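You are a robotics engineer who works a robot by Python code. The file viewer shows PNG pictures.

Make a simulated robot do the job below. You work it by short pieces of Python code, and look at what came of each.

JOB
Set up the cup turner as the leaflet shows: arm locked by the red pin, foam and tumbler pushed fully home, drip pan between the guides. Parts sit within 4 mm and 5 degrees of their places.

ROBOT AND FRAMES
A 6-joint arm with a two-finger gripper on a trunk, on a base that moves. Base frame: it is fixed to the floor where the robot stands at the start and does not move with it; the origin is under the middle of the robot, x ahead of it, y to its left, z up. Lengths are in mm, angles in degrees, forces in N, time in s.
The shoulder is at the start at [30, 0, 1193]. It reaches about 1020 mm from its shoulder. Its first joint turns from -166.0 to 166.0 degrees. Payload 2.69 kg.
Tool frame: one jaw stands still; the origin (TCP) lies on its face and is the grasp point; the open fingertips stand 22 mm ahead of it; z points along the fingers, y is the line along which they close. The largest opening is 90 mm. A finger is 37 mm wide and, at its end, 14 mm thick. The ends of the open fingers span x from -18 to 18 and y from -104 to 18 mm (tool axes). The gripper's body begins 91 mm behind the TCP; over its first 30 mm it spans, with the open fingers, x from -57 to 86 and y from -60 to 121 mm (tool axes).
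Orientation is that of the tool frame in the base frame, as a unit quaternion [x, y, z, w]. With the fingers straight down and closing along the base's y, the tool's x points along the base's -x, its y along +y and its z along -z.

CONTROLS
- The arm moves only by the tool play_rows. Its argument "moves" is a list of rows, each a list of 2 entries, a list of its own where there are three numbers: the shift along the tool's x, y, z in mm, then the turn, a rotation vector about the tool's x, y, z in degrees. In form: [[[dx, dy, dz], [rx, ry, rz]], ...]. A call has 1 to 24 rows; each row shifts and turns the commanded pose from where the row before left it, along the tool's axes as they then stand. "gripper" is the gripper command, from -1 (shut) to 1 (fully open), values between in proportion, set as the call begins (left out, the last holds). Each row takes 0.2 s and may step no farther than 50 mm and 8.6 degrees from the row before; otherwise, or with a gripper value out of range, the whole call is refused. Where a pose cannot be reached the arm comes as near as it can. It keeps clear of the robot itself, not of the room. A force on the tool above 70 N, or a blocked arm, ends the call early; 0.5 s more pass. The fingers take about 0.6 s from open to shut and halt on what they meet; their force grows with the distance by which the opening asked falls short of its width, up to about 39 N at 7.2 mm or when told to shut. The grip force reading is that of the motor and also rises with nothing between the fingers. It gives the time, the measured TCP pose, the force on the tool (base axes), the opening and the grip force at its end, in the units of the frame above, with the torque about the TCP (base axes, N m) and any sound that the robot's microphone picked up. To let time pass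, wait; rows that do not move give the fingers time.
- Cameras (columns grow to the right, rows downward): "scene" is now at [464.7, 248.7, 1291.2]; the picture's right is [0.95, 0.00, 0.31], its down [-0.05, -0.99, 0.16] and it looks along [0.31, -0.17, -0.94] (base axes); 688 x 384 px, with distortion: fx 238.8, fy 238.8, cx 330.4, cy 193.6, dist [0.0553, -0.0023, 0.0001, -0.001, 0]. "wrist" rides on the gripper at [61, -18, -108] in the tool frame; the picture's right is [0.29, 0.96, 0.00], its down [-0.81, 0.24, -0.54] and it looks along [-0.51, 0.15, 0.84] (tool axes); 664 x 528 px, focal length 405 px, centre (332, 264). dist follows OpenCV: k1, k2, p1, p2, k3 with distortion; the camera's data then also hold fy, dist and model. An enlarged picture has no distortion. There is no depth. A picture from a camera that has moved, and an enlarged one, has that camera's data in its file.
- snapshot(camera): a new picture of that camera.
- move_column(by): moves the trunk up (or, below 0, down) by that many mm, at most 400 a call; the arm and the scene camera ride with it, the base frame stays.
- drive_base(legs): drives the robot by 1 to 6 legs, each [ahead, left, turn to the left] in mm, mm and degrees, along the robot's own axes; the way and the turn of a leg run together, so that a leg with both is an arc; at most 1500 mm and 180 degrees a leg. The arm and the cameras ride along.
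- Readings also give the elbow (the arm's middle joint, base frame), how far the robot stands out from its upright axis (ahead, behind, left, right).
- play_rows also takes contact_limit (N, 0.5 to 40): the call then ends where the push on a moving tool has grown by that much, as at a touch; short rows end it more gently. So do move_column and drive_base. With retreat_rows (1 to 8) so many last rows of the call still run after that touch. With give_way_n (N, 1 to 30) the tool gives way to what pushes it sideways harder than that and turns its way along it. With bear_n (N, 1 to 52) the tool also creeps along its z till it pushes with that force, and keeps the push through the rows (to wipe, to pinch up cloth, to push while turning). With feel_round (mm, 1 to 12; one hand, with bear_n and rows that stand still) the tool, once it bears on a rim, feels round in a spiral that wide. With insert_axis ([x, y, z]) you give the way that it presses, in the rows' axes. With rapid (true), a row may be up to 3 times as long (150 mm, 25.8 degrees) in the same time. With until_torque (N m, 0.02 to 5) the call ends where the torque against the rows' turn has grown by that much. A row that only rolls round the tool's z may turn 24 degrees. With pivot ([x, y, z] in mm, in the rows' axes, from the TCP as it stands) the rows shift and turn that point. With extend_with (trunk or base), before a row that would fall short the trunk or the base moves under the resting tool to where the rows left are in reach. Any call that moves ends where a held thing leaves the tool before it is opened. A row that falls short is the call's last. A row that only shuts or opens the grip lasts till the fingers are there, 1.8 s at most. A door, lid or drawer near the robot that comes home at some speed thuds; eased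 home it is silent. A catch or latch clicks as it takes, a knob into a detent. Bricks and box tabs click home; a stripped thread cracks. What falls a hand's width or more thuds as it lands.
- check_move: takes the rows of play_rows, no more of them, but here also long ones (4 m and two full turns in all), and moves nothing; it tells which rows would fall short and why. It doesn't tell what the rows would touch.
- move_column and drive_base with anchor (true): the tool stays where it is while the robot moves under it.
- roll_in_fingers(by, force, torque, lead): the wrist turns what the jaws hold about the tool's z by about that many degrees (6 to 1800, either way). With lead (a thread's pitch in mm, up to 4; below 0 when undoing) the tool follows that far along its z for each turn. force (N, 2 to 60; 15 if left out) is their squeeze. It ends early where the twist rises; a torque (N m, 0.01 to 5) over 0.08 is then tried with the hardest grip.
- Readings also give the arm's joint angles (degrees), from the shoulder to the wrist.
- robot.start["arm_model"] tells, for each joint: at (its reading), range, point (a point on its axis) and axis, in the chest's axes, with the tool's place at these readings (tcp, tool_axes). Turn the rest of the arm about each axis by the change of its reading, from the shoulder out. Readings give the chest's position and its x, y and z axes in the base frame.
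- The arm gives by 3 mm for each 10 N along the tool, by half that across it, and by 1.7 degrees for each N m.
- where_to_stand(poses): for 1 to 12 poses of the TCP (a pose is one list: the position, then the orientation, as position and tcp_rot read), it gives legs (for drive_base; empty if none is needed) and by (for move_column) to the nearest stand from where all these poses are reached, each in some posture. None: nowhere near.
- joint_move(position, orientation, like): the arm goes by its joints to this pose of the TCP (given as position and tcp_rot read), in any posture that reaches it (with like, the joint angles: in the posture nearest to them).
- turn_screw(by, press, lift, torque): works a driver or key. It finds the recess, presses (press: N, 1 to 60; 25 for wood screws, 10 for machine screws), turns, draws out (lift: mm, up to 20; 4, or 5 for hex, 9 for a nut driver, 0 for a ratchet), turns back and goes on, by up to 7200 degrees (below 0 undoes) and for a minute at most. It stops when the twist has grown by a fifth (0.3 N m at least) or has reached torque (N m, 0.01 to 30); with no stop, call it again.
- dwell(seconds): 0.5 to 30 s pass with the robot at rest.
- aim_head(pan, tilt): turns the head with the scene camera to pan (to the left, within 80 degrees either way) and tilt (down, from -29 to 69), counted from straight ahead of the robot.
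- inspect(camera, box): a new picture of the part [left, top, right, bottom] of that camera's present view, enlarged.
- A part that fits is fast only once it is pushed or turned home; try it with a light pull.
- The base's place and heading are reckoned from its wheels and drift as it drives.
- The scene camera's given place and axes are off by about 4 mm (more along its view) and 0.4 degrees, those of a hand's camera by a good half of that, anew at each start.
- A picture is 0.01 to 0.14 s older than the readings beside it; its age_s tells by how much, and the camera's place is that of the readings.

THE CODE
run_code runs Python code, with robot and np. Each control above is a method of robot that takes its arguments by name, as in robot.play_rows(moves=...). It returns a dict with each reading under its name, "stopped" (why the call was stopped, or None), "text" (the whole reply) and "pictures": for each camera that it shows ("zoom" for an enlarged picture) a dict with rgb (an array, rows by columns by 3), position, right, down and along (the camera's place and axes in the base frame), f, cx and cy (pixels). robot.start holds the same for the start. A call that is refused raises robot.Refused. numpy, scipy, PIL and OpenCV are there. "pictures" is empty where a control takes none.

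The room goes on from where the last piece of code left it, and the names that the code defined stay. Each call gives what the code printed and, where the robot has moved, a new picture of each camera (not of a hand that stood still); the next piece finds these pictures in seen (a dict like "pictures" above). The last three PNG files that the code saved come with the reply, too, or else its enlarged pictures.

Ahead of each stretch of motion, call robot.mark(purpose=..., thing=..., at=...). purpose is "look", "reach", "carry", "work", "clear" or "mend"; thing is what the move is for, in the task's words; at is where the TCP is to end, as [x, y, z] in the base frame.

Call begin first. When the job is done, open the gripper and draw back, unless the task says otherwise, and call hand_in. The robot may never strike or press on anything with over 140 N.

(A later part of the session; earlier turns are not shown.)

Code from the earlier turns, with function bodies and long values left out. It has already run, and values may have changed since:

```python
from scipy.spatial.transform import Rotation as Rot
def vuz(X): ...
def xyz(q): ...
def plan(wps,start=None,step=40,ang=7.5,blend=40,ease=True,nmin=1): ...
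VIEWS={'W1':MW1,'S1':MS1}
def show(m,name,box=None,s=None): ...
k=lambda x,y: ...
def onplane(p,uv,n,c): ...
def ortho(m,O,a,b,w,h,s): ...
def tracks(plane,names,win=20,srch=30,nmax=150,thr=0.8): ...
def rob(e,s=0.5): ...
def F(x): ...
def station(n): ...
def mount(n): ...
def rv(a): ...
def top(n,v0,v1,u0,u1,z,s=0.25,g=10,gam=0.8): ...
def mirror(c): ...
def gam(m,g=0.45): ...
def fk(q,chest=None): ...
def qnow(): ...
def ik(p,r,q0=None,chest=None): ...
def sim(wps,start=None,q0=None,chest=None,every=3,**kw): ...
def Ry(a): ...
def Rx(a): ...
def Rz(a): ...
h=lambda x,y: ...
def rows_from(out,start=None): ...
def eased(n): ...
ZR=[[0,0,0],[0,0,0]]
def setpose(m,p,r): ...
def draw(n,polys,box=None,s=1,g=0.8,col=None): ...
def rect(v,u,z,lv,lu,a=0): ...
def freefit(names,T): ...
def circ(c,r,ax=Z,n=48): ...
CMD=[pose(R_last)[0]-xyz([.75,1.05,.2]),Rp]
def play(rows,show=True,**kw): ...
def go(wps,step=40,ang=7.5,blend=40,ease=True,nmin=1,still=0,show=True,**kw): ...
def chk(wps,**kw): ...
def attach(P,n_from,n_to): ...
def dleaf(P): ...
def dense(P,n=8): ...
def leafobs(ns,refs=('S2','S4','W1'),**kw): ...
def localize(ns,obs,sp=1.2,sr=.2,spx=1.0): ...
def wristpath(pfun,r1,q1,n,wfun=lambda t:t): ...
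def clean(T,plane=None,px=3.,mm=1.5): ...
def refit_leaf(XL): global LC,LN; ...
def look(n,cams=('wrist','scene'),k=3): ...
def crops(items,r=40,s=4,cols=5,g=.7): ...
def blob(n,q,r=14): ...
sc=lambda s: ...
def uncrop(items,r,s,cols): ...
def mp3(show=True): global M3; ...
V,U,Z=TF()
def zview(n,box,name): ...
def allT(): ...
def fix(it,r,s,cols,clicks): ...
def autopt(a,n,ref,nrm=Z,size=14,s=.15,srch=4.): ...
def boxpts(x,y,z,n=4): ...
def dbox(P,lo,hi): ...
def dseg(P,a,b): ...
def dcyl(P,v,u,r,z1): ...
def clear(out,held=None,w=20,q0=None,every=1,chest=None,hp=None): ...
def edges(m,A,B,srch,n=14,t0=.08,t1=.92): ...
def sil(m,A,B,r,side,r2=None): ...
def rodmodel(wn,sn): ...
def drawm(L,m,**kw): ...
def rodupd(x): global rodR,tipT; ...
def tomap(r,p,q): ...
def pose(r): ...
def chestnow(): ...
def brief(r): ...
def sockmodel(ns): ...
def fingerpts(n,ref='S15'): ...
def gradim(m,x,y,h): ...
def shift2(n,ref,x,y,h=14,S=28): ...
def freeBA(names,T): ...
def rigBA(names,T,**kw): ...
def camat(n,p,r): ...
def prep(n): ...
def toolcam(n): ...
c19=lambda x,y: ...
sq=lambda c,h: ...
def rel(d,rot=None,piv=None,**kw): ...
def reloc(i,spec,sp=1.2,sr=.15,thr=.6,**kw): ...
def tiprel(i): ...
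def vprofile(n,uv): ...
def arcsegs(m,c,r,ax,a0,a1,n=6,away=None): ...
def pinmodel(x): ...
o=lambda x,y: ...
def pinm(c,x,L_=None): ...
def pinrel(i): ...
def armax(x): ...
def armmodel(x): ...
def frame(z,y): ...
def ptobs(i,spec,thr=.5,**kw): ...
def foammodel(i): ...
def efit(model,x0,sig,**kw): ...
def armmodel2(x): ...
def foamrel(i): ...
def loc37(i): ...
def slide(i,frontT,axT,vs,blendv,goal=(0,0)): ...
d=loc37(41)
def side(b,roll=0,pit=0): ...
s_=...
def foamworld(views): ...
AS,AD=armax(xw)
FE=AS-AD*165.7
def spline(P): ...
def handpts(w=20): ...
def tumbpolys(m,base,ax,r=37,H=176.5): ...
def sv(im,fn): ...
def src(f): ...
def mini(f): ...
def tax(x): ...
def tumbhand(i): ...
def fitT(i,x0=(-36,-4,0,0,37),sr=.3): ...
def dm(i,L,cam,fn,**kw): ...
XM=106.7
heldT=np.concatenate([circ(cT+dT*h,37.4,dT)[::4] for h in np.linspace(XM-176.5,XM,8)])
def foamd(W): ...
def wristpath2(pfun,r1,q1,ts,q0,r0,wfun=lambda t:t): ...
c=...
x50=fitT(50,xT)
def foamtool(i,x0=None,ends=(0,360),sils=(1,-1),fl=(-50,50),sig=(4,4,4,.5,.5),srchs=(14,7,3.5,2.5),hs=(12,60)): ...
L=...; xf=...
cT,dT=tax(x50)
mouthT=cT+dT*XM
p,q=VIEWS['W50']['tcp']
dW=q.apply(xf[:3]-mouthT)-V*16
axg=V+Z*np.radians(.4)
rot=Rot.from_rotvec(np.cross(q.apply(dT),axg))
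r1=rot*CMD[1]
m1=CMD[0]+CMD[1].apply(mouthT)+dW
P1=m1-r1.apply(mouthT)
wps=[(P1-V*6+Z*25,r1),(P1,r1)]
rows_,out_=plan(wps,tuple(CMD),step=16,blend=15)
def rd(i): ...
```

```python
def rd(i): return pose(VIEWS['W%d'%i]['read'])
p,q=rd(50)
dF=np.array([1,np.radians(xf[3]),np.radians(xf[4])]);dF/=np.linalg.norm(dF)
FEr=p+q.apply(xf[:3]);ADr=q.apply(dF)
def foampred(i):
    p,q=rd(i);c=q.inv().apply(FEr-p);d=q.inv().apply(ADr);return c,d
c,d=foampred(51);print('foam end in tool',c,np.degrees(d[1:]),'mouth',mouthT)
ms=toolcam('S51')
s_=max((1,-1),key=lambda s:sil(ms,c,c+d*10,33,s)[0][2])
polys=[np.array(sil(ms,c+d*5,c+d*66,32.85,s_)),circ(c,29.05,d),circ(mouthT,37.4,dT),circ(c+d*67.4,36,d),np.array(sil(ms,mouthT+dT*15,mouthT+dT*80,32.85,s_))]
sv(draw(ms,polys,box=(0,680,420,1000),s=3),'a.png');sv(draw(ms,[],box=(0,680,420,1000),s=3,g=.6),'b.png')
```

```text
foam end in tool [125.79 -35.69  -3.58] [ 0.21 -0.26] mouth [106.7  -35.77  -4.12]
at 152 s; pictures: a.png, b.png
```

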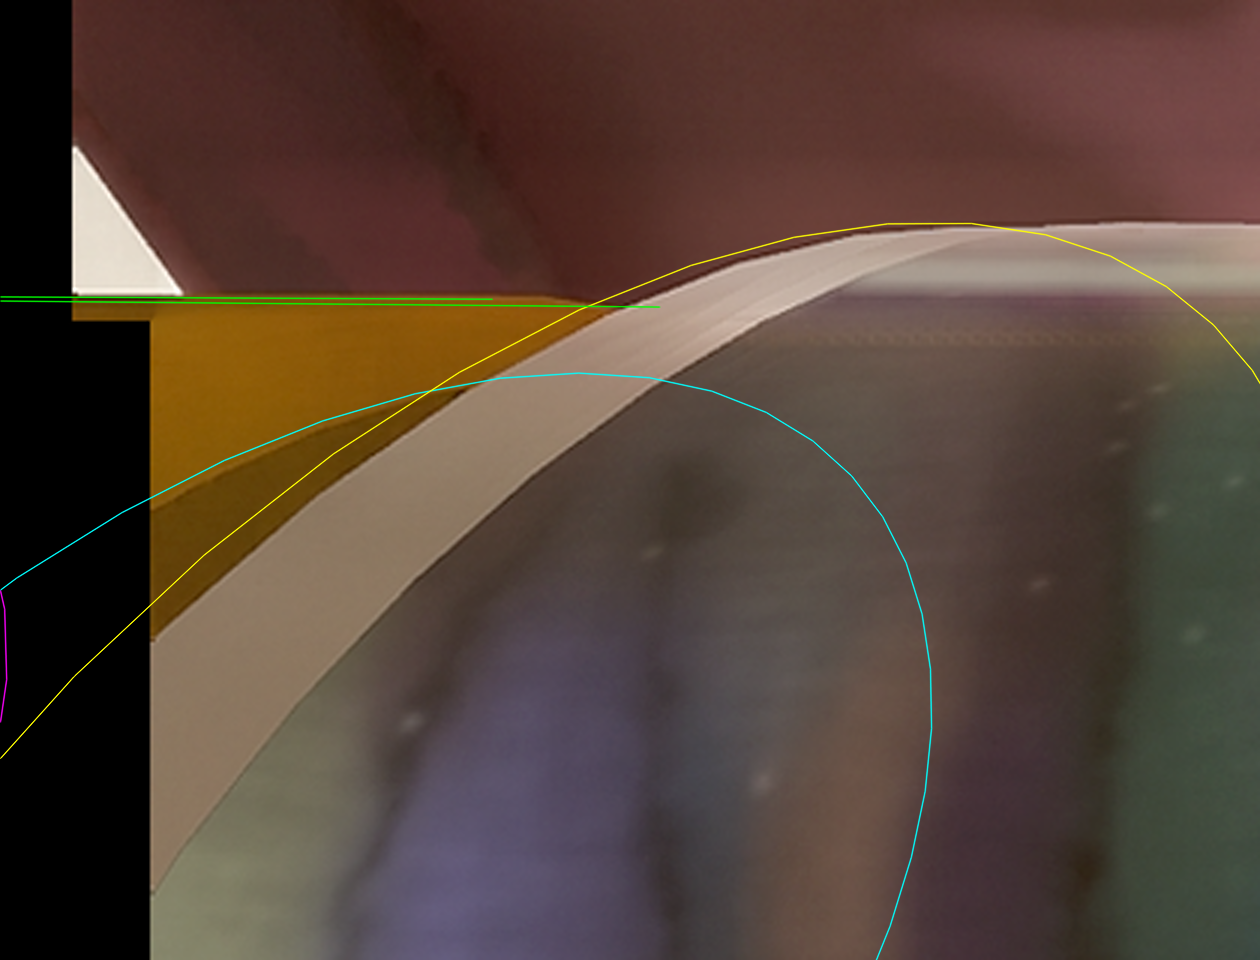

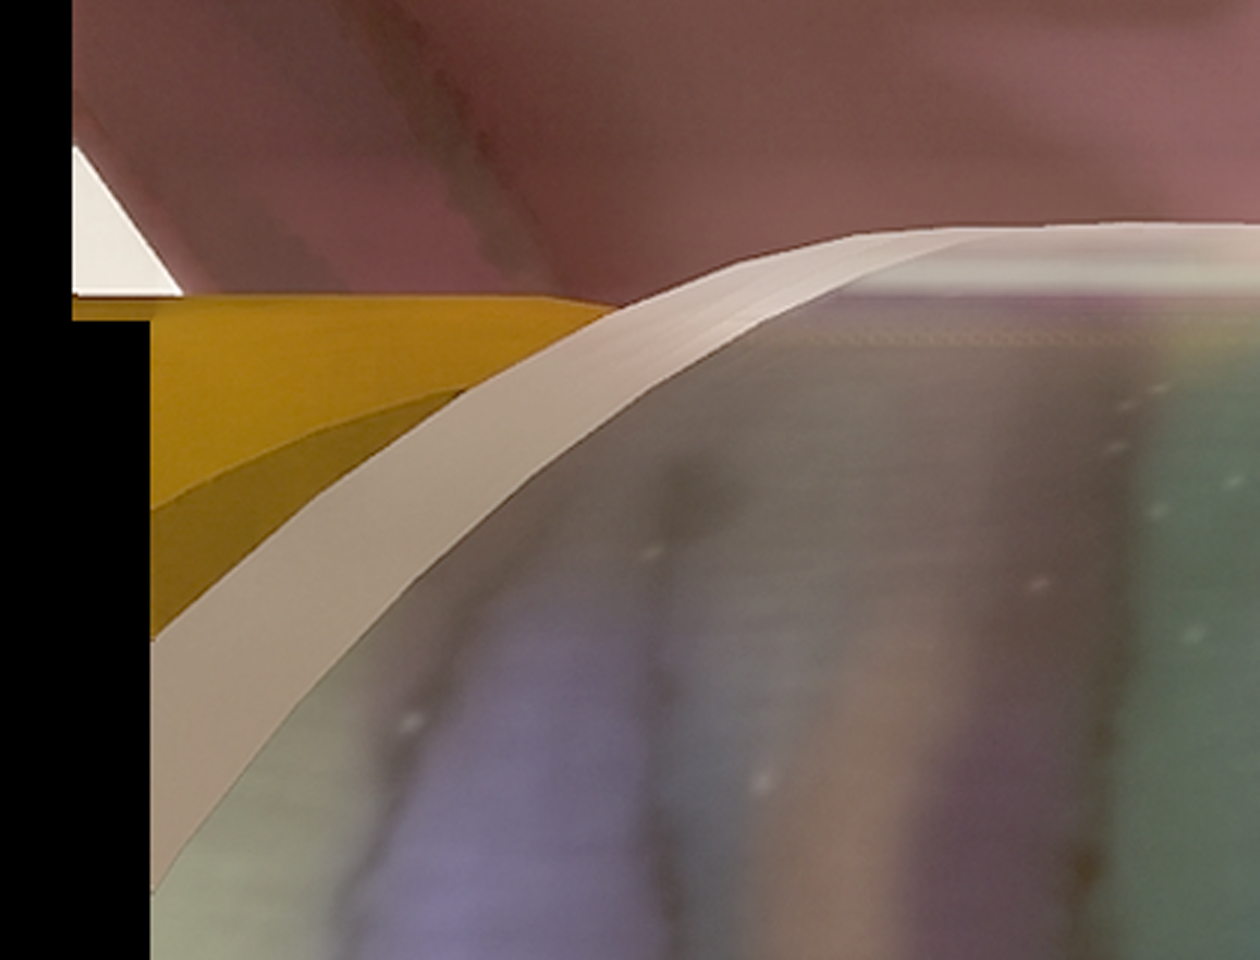

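```python
Pend=xyz([688,-279.5,922.5])
robot.mark(purpose='work',thing='tumbler onto the foam',at=[float(x) for x in Pend])
p,q=rd(51)
dW=q.apply(c+d*13-mouthT)
r=go([(CMD[0]+dW,CMD[1])],step=5,contact_limit=7,still=2)
look(52)
x52=fitT(52,x50)
def viewm(i,x):
    cT,dT=tax(x);mouthT=cT+dT*XM
    c,d=foampred(i);print('foam end in tool',c,np.degrees(d[1:]),'mouth',mouthT)
    ms=toolcam('S%d'%i)
    polys=[np.array(sil(ms,c+d*5,c+d*66,32.85,s_)),circ(mouthT,37.4,dT),circ(c+d*67.4,36,d),np.array(sil(ms,mouthT+dT*15,mouthT+dT*80,32.85,s_))]
    sv(draw(ms,polys,box=(0,680,420,1000),s=2.5),'a.png')
viewm(52,x52)
```

```text
clock: 154.0; wrist_force: [0.4, 0.8, -2.6]; mean force: [-0.35, 0.14, -1.92]; moment: [-0.1, 0.01, 0.0]; gripper_width: 79.4; grasp_force: 38.6; joint angles: [38.7, 23.9, 0.0, 109.7, 1.2, 45.7, 127.3]; stands out: [505.0, 270.0, 270.0, 432.0]
vuz [ 633.84 -280.57  918.6 ] F [-0.31  0.22 -1.92] M [-0.1   0.03  0.  ]
err [ 0.57 -1.98  1.75] [ 0.13 -0.04  0.5 ]
edges 10 res [0.15 0.2  0.4 ]
[-36.15  -4.3    0.21   0.1   37.42]
foam end in tool [ 94.22 -35.35  -1.8 ] [ 0.21 -0.26] mouth [106.7  -35.75  -4.12]
at 154 s; pictures: scene, wrist, a.png
```

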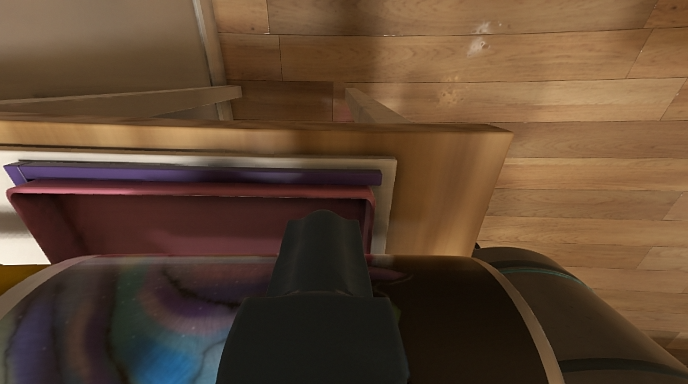

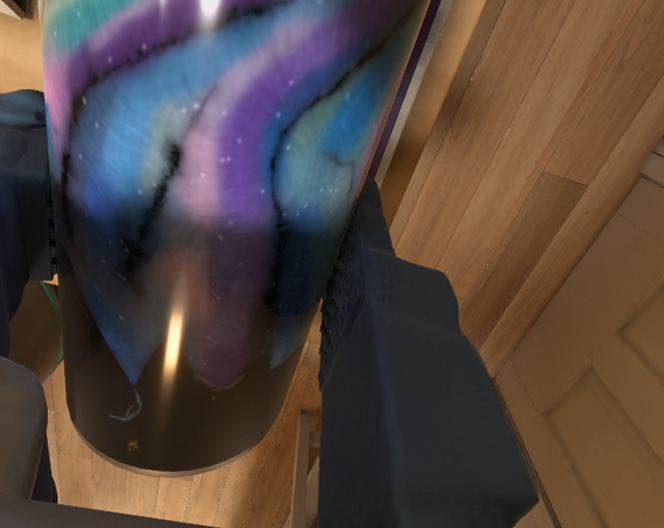

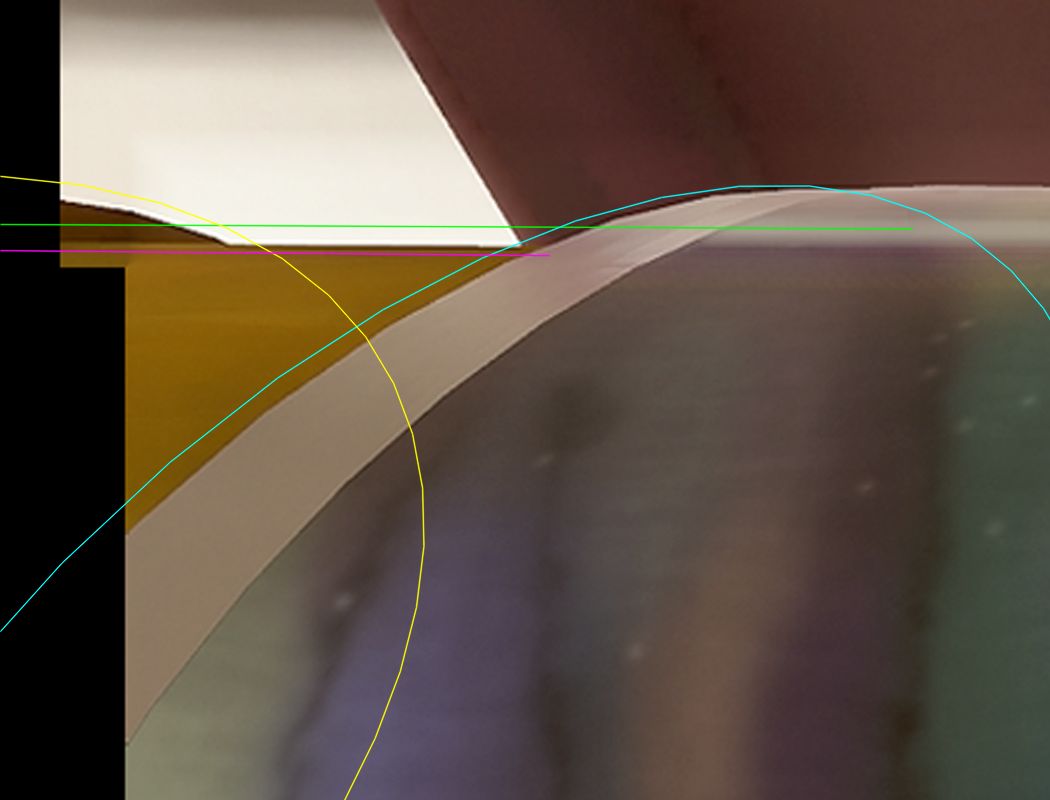

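```python
def slideT(i,vs,goal=(-245.1,925.0),slope=.45,blendv=25):
    p,q=rd(i);f=vuz(p+q.apply(mouthT));a=np.cross(q.apply(dT),V+Z*np.radians(slope));c0=CMD[0]+CMD[1].apply(mouthT)
    print('mouth',f,'axis',vuz(q.apply(dT))*57.3)
    out=[]
    for v_ in vs:
        w=min(1,(v_-f[0])/blendv);r_=Rot.from_rotvec(a*w)*CMD[1]
        out.append((c0+xyz([v_-f[0],w*(goal[0]-f[1]),w*(goal[1]+(v_-795.4)*np.radians(slope)-f[2])])-r_.apply(mouthT),r_))
    return out
out=slideT(52,[745,750,755,760,765,770,775,780,784,787.5,790.5,793,795,797,799,801,803])
print([vuz(o[0]).round(1) for o in out[::4]])
r=play(rows_from(out,tuple(CMD)),contact_limit=16)
print(r['text'])
look(53)
x53=fitT(53,x50);viewm(53,x53)
p,q=rd(53);print(vuz(p+q.apply(mouthT)))
```

```text
mouth [ 740.31 -244.39  924.54] axis [57.29  0.01  0.83]
[array([ 637.9, -278.7,  917. ]), array([ 657.9, -279.3,  917.8]), array([ 676.9, -279.3,  917.9]), array([ 687.9, -279.3,  918. ]), array([ 695.9, -279.3,  918.1])]
STOPPED stopped in row 17: the force on the tool changed by as much as was asked; the commanded pose now lies on the row's line, as far along as the tool got
clock: 157.9; wrist_force: [-5.0, -1.6, -1.9]; moment: [-0.01, -0.22, 0.03]; gripper_width: 79.4; grasp_force: 38.1; joint angles: [34.2, 27.9, 0.0, 102.8, 1.2, 48.5, 131.7]; stands out: [557.0, 270.0, 270.0, 421.0]; heard: snap; stopped in row 17: the force on the tool changed by as much as was asked; the commanded pose now lies on the row's line, as far along as the tool got
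vuz [ 688.76 -281.03  918.2 ] F [-5.23 -0.42 -1.9 ] M [-0.06 -0.21  0.03]
err [-7.15 -1.75  0.12] [ 0.1  -0.64  0.62]
clock: 157.9
position: [734.0, -113.7, 918.2]
tcp_rot: [0.993, 0.117, 0.01, -0.002]
wrist_force: [-5.0, -1.6, -1.9]
moment: [-0.01, -0.22, 0.03]
gripper_width: 79.4
grasp_force: 38.1
joint angles: [34.2, 27.9, 0.0, 102.8, 1.2, 48.5, 131.7]
elbow: [470.3, 61.6, 1371.6]
joints allow a turn about the tool's z of: [40.0, -300.0]
trunk travel left (down, up): [-101.0, 439.0]
robot x, y, heading: [249.5, 187.9, 0.2]
stands out: [557.0, 270.0, 270.0, 421.0]
chest position: [256.7, 183.3, 1032.9]
chest axes: [[1.0, 0.003, -0.002], [-0.003, 1.0, 0.0019], [0.002, -0.0018, 1.0]]
head pan, tilt: [0.0, 25.9]
heard: snap
stopped in row 17: the force on the tool changed by as much as was asked; the commanded pose now lies on the row's line, as far along as the tool got
edges 10 res [0.2 0.5 0.6]
[-36.16  -4.29   0.26  -0.06  37.43]
foam end in tool [ 39.4  -35.94  -2.95] [ 0.33 -0.03] mouth [106.7  -35.69  -4.4 ]
[ 795.14 -244.63  924.55]
at 158 s; pictures: scene, wrist, a.png
```

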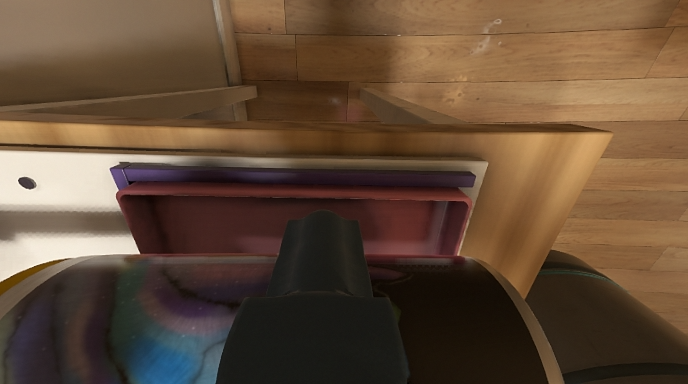

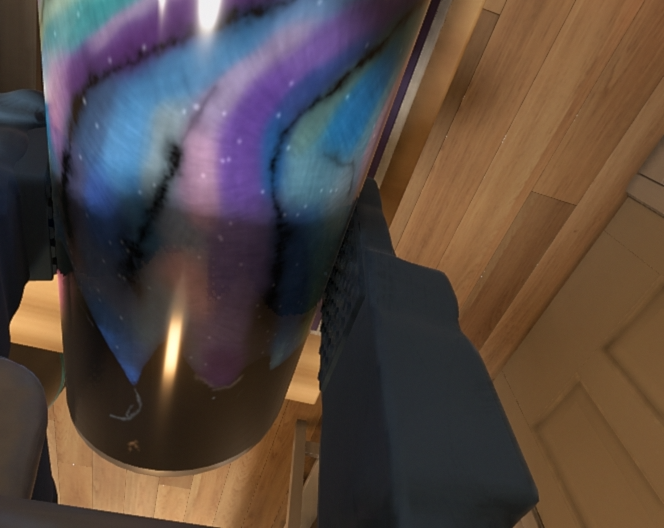

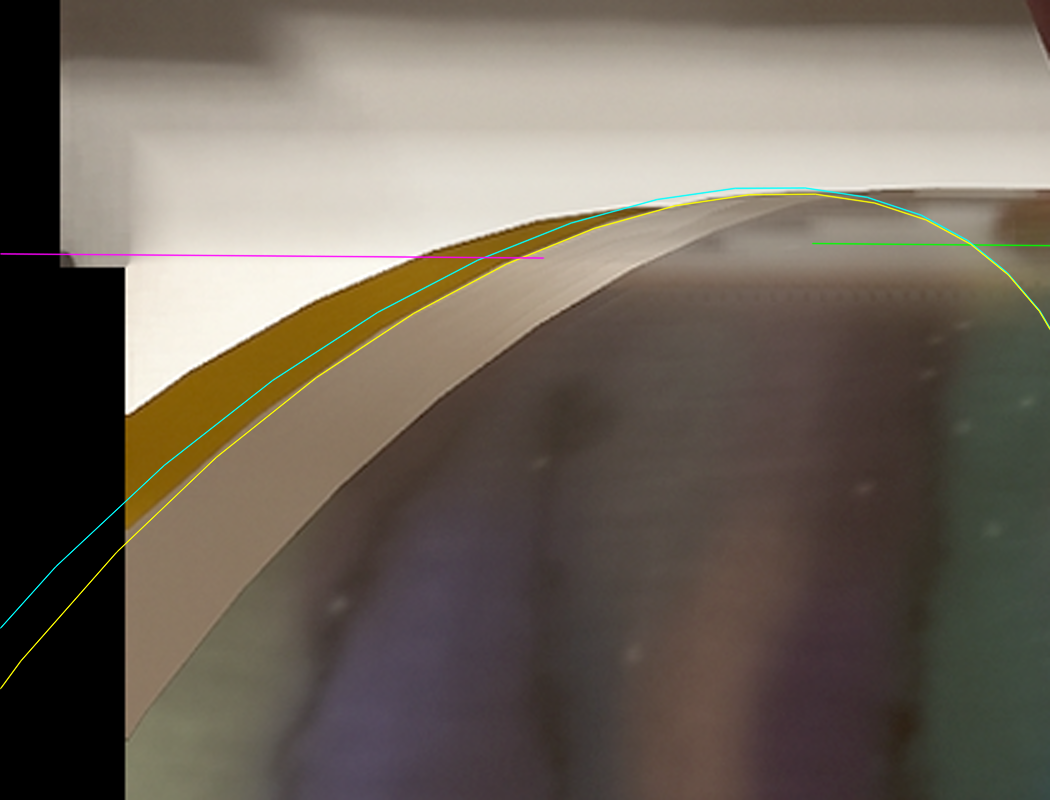

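```python
robot.mark(purpose='work',thing='tumbler (light pull to check the fit)',at=[float(x) for x in CMD[0]-V*3.5])
r=play([[[-1.2,0,0],[0,0,0]]]*3+[ZR]*3,contact_limit=10)
look(54);x54=fitT(54,x50);viewm(54,x54)
p,q=rd(54);print(vuz(p+q.apply(mouthT)))
```

```text
clock: 159.3; wrist_force: [4.8, 2.0, -1.8]; mean force: [4.28, 1.09, -1.44]; moment: [-0.03, -0.17, -0.11]; gripper_width: 79.4; grasp_force: 38.5; joint angles: [34.3, 27.6, 0.0, 103.2, 1.0, 48.5, 132.1]; stands out: [556.0, 270.0, 270.0, 420.0]
vuz [ 686.05 -281.63  919.  ] F [ 4.42  0.08 -1.44] M [-0.07 -0.16 -0.11]
err [ 0.89 -0.58  0.87] [ 0.03  0.23 -0.23]
edges 10 res [0.2  0.52 0.6 ]
[-36.17  -4.24   0.29  -0.22  37.42]
foam end in tool [ 41.94 -36.7   -2.25] [ 0.1  -0.25] mouth [106.7  -35.63  -4.65]
[ 792.6  -245.66  924.94]
at 159 s; pictures: scene, wrist, a.png
```

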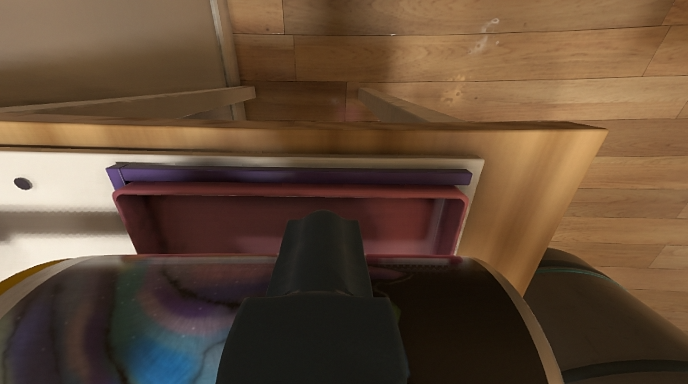

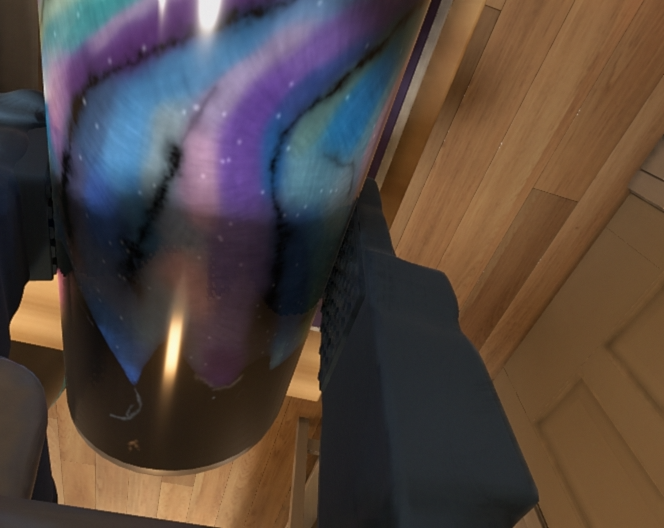

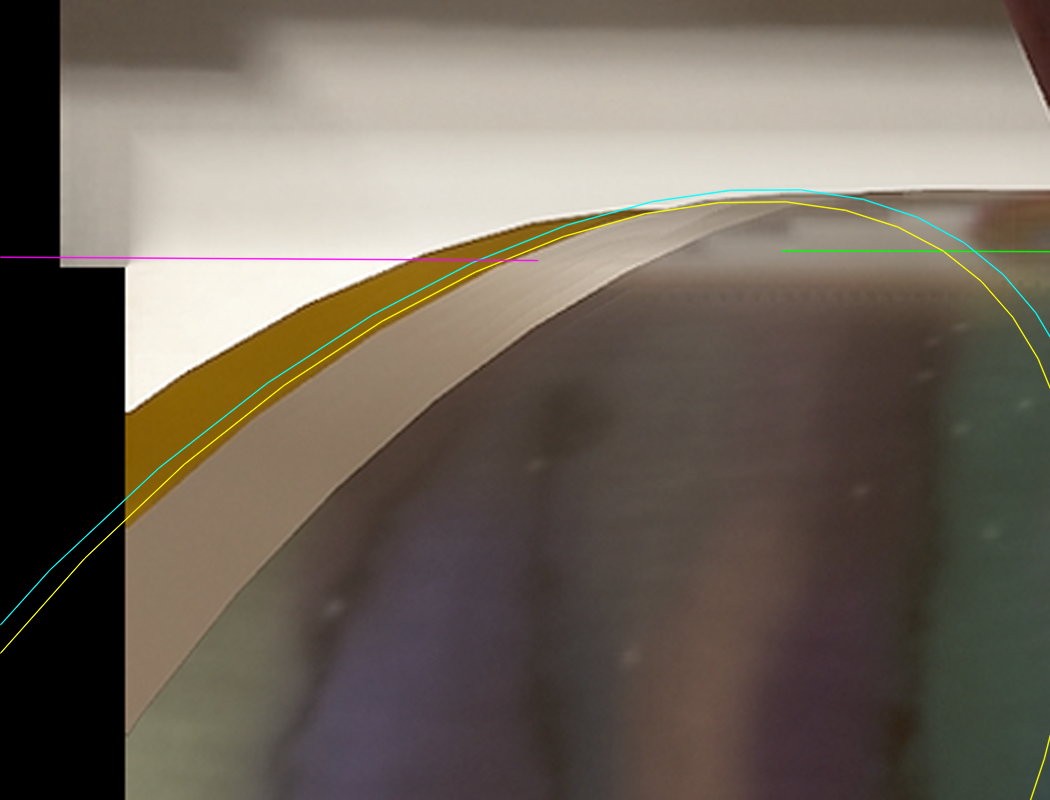

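```python
clear([(CMD[0]+V*3-U*3+Z*h,CMD[1]) for h in (-2,30,60,100,150,200)],None,90)
robot.mark(purpose='work',thing='tumbler (ease back home)',at=[float(x) for x in CMD[0]+V*3-Z*2])
r=play([[[1.5,0,1],[0,0,0]]]*2+[ZR]*2,contact_limit=12)
p,q=pose(r);print(vuz(p+q.apply(mouthT)))
robot.mark(purpose='clear',thing='tumbler',at=[float(x) for x in CMD[0]-U*4+Z*200])
r=play([ZR,ZR,[[0,2,0],[0,0,0]],[[0,2,0],[0,0,0]]],gripper=1)
look(55);x55=fitT(55,(-39,-4,0,0,37.4));viewm(55,x55)
```

```text
0 [ 688. -284.  916.] [ 34.  28. 102.   1.  48. 132.]  ['fing-arm 13', 'fing-foam 14', 'fing-leaf 17']
1 [ 688. -284.  948.] [ 34.  26. 101.   1.  52. 132.]  ['fing-arm 15', 'fing-foam 15', 'fing-leaf 18']
2 [ 688. -284.  978.] [ 34.  24.  99.   1.  56. 132.]  ['fing-foam 23', 'fing-arm 24', 'fing-leaf 28']
3 [ 688. -284. 1018.] [ 34.  22.  96.   1.  62. 132.]  ['fing-leaf 45', 'fing-foam 52', 'fing-arm 53']
4 [ 688. -284. 1068.] [ 34.  19.  91.   1.  69. 132.]  ['fing-leaf 67', 'wcam-leaf 91', 'fing-arm 97']
5 [ 688. -284. 1118.] [ 34.  18.  85.   1.  76. 132.]  ['fing-leaf 90', 'wcam-leaf 128', 'fing-arm 144']
clock: 160.6; wrist_force: [-3.5, -1.6, -0.1]; mean force: [-2.91, -0.62, 0.02]; moment: [0.05, -0.38, 0.17]; gripper_width: 79.4; grasp_force: 38.1; joint angles: [34.2, 28.1, 0.0, 102.7, 1.2, 48.5, 131.5]; stands out: [558.0, 270.0, 270.0, 422.0]
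vuz [ 688.17 -282.23  917.9 ] F [-2.97  0.06  0.02] M [-0.04 -0.38  0.17]
err [-0.03 -1.2   1.71] [0.14 0.22 0.23]
[ 794.43 -245.42  923.94]
clock: 162.6; wrist_force: [0.7, 0.6, -0.1]; moment: [0.0, 0.03, 0.03]; gripper_width: 90.2; grasp_force: 0.1; joint angles: [34.3, 28.6, 0.0, 101.9, 0.8, 49.2, 132.1]; stands out: [560.0, 270.0, 270.0, 424.0]
vuz [ 688.63 -284.7   918.2 ] F [ 0.82  0.42 -0.1 ] M [0.01 0.03 0.03]
err [0.4  0.33 2.02] [ 0.31  0.66 -0.22]
edges 10 res [0.2  0.34 0.5 ]
[-39.08  -3.81  -0.16  -1.19  37.41]
foam end in tool [ 39.36 -39.78  -3.19] [ 0.09 -0.68] mouth [106.68 -39.38  -6.01]
at 163 s; pictures: scene, wrist, a.png
```

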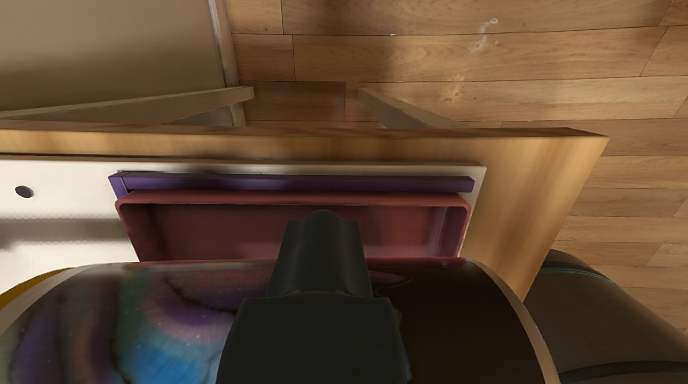

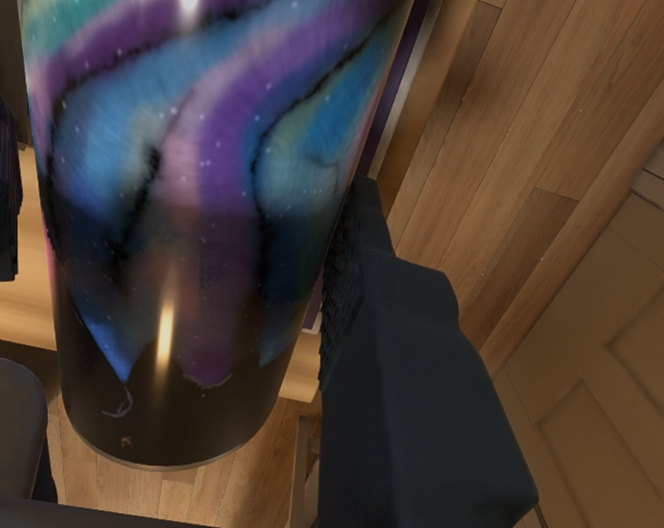

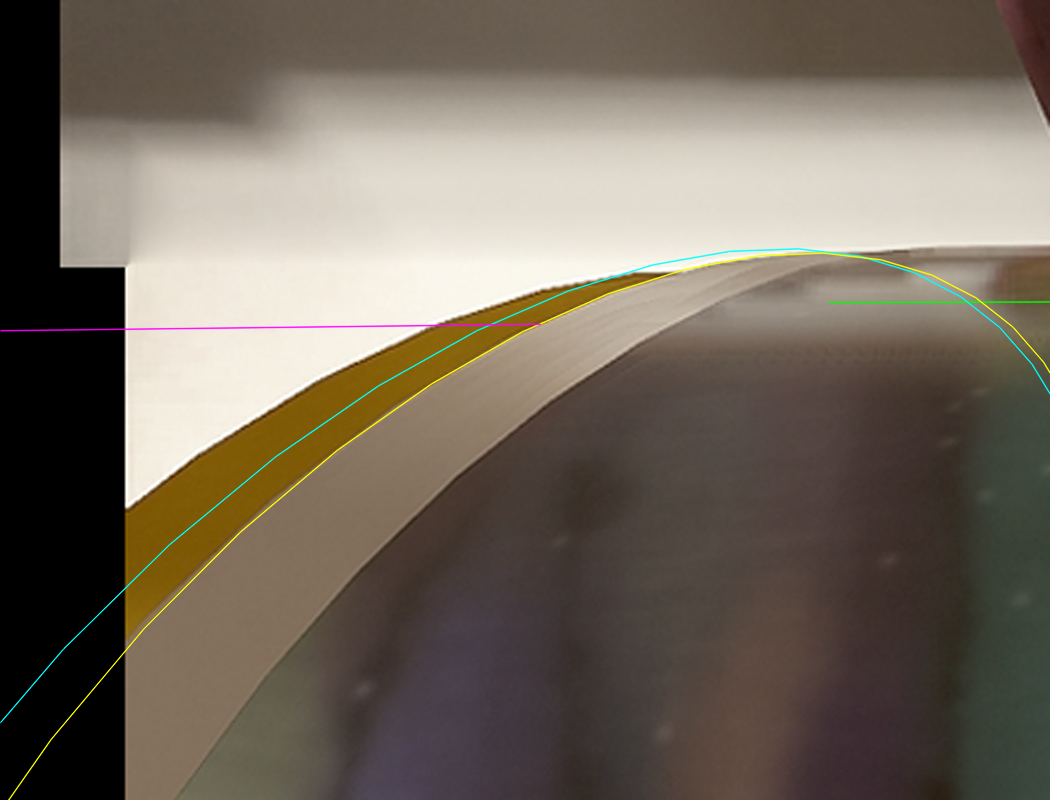

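```python
p0,r0=CMD
out=[(p0-U*min(2,h*.4)+Z*h,r0) for h in (4,12,25,45,75,110,145,175,193,200)]
r=play(rows_from(out,tuple(CMD)))
look(56)
sv(draw('S56',[],s=.6),'a.png');sv(draw('W56',[],s=.5),'b.png')
print(r['text'])
```

```text
clock: 165.1; wrist_force: [-0.9, 0.2, 0.5]; moment: [-0.01, 0.0, -0.01]; gripper_width: 90.2; grasp_force: 0.1; joint angles: [34.3, 19.1, 0.0, 84.0, 0.6, 76.6, 132.5]; stands out: [564.0, 270.0, 270.0, 427.0]
vuz [ 691.06 -288.34 1117.  ] F [-0.83  0.4   0.5 ] M [-0.01  0.   -0.01]
err [ 2.84 -1.31  0.82] [ 0.31  0.66 -0.22]
clock: 165.1
position: [737.9, -120.3, 1117.0]
tcp_rot: [0.993, 0.115, 0.004, -0.004]
wrist_force: [-0.9, 0.2, 0.5]
moment: [-0.01, 0.0, -0.01]
gripper_width: 90.2
grasp_force: 0.1
joint angles: [34.3, 19.1, 0.0, 84.0, 0.6, 76.6, 132.5]
elbow: [426.5, 88.7, 1404.8]
joints allow a turn about the tool's z of: [40.0, -300.0]
trunk travel left (down, up): [-101.0, 439.0]
robot x, y, heading: [249.5, 187.9, 0.2]
stands out: [564.0, 270.0, 270.0, 427.0]
chest position: [256.3, 184.0, 1032.0]
chest axes: [[1.0, 0.0027, -0.0024], [-0.0027, 1.0, 0.0014], [0.0024, -0.0014, 1.0]]
head pan, tilt: [0.0, 25.9]
at 165 s; pictures: scene, wrist, a.png, b.png
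```

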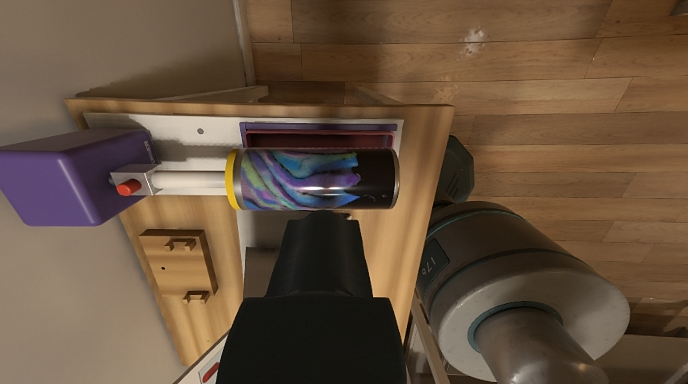

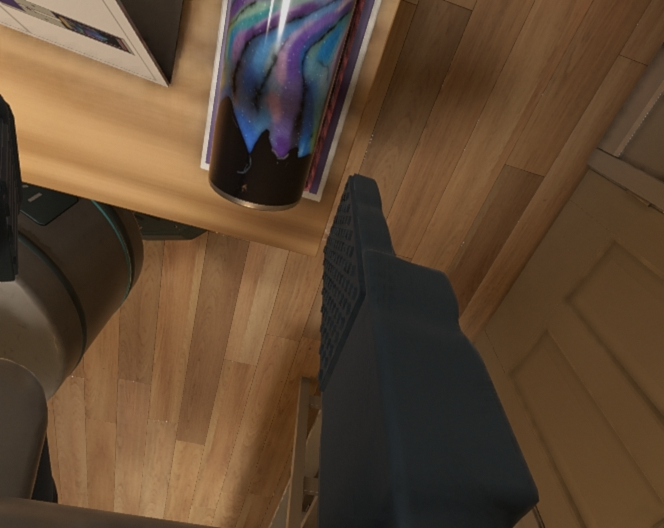

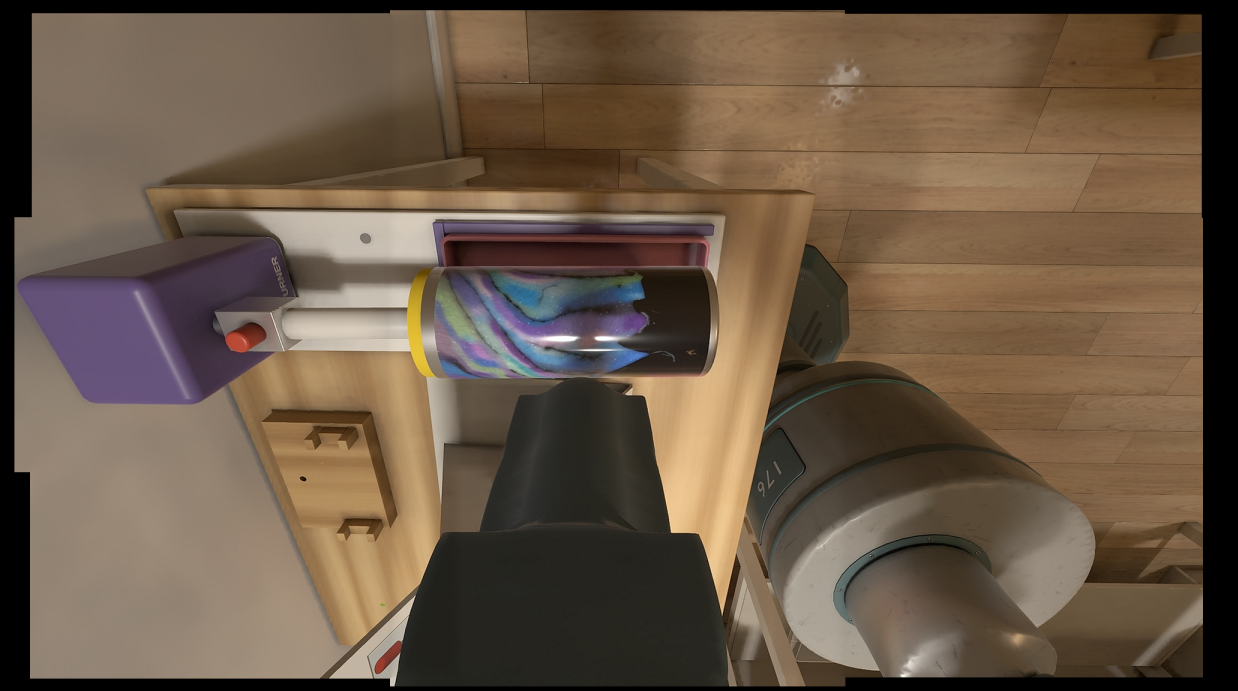

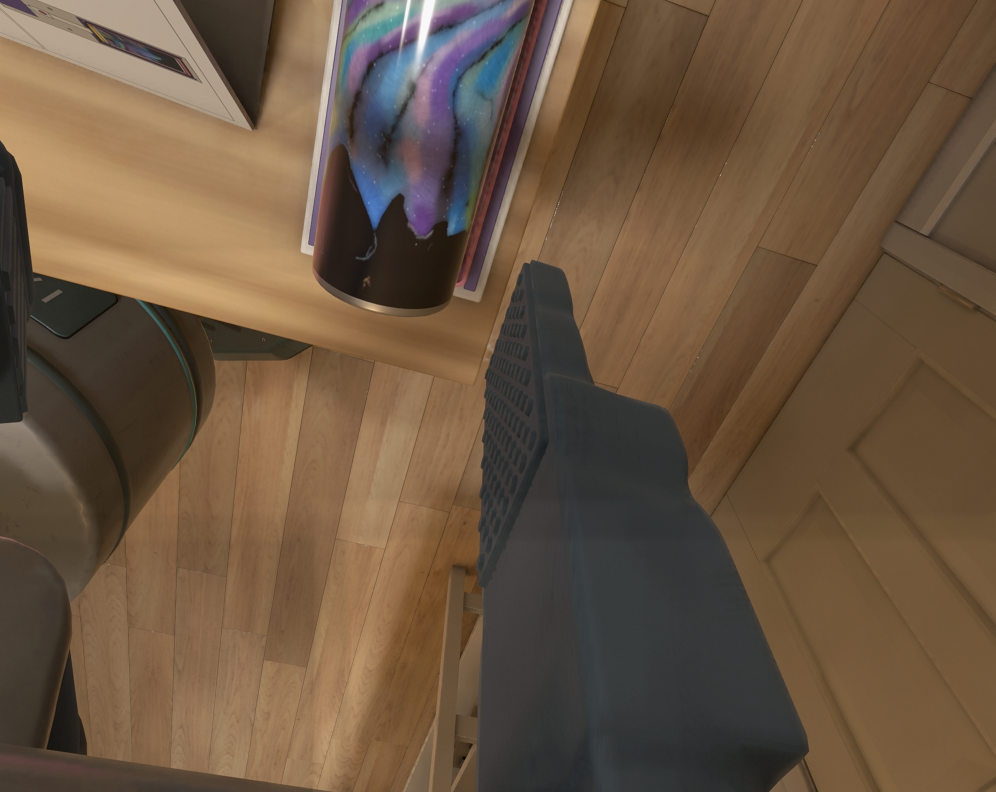

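```python
try:
    reloc(56,[('scrR','S','S24'),('gFR','S','S24'),('sTR','S','S24'),('sTL','S','S24'),('tabNR','S','S19'),('bFL','S','S13'),('bFR','S','S13')])
except Exception as e: print(repr(e))
ms,mw=VIEWS['S56'],VIEWS['W56']
def model(x):
    d=xyz([1,np.radians(x[3]),np.radians(x[4])]);d/=np.linalg.norm(d);M=xyz(x[:3]);T=lambda h:M-d*h
    L=[(ms,*sil(ms,T(a),T(b),37.4,s)) for s in(1,-1) for a,b in((15,70),(130,160))]
    L+=[(mw,*sil(mw,T(a),T(b),37.4,s)) for s in(1,-1) for a,b in((80,120),(130,165))]
    L+=arcsegs(ms,T(0),36.6,d,-50,50,8)+arcsegs(ms,T(-x[5]),36,d,-50,50,8)
    return L
xw=efit(model,[793,-243.5,924.5,0,1.4,8],np.array([3,3,3,1,1,2.]),srchs=(6,4,2.5));print(xw.round(2))
L=model(xw)
sv(draw('S56',[np.array([A,B]) for c,A,B in L if c is ms],box=(620,330,1260,680),s=2,col=(0,255,0)),'a.png')
z1=robot.inspect(camera='scene',box=[100,150,215,214]);z2=robot.inspect(camera='scene',box=[170,115,350,215])
sv(z1['pictures']['zoom']['rgb'],'b.png');sv(z2['pictures']['zoom']['rgb'],'c.png')
```

```text
skip sTR S56 0.48
skip sTL S56 0.43
skip bFL S56 0.51
skip bFR S56 0.57
3 obs px [0.51 7.98] corr [0.29 0.45 0.49] [ 0.03 -0.03 -0.03]
edges 24 res [0.  0.2 0.7]
[ 792.27 -244.21  924.37    0.26    1.62    7.98]
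at 165 s; pictures: a.png, b.png, c.png
```

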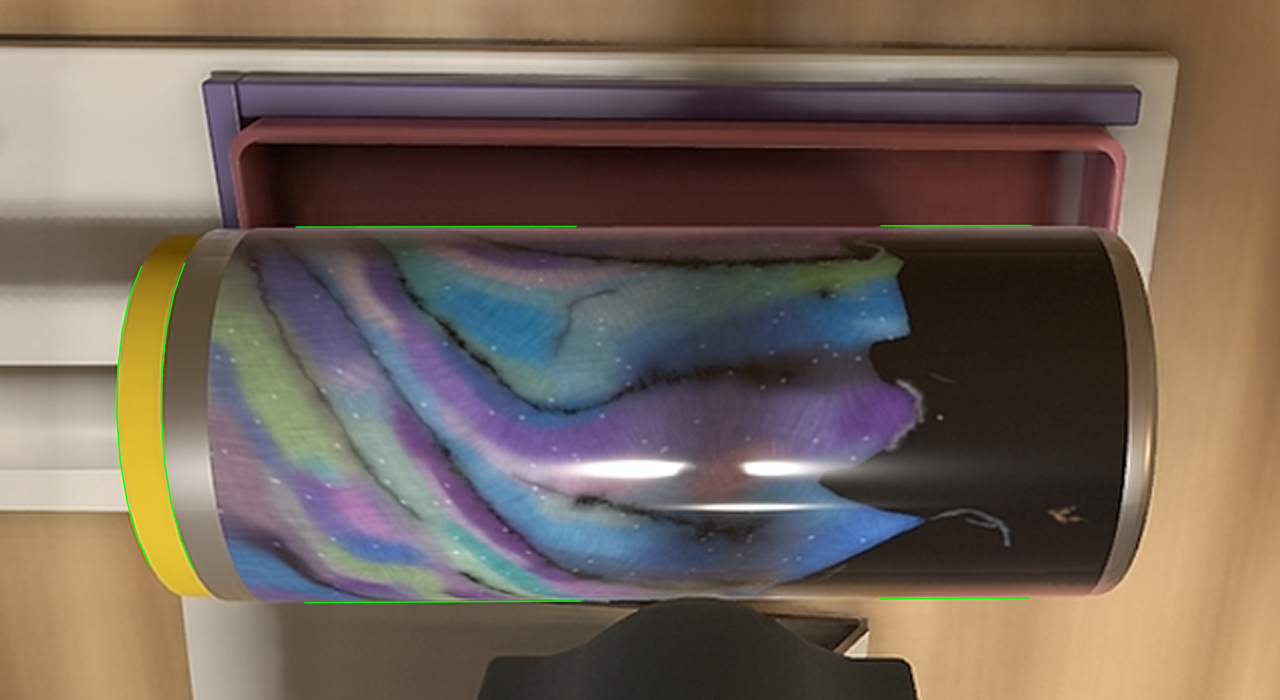

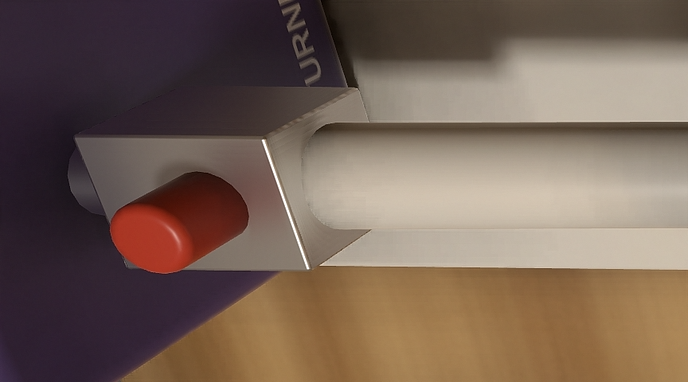

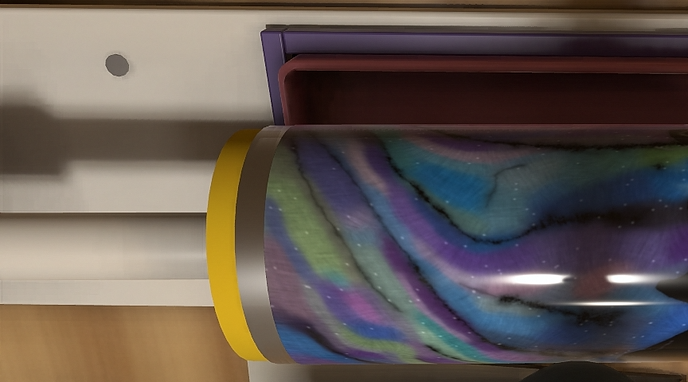

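Request:
hand_in()

```text
Handed in.
```

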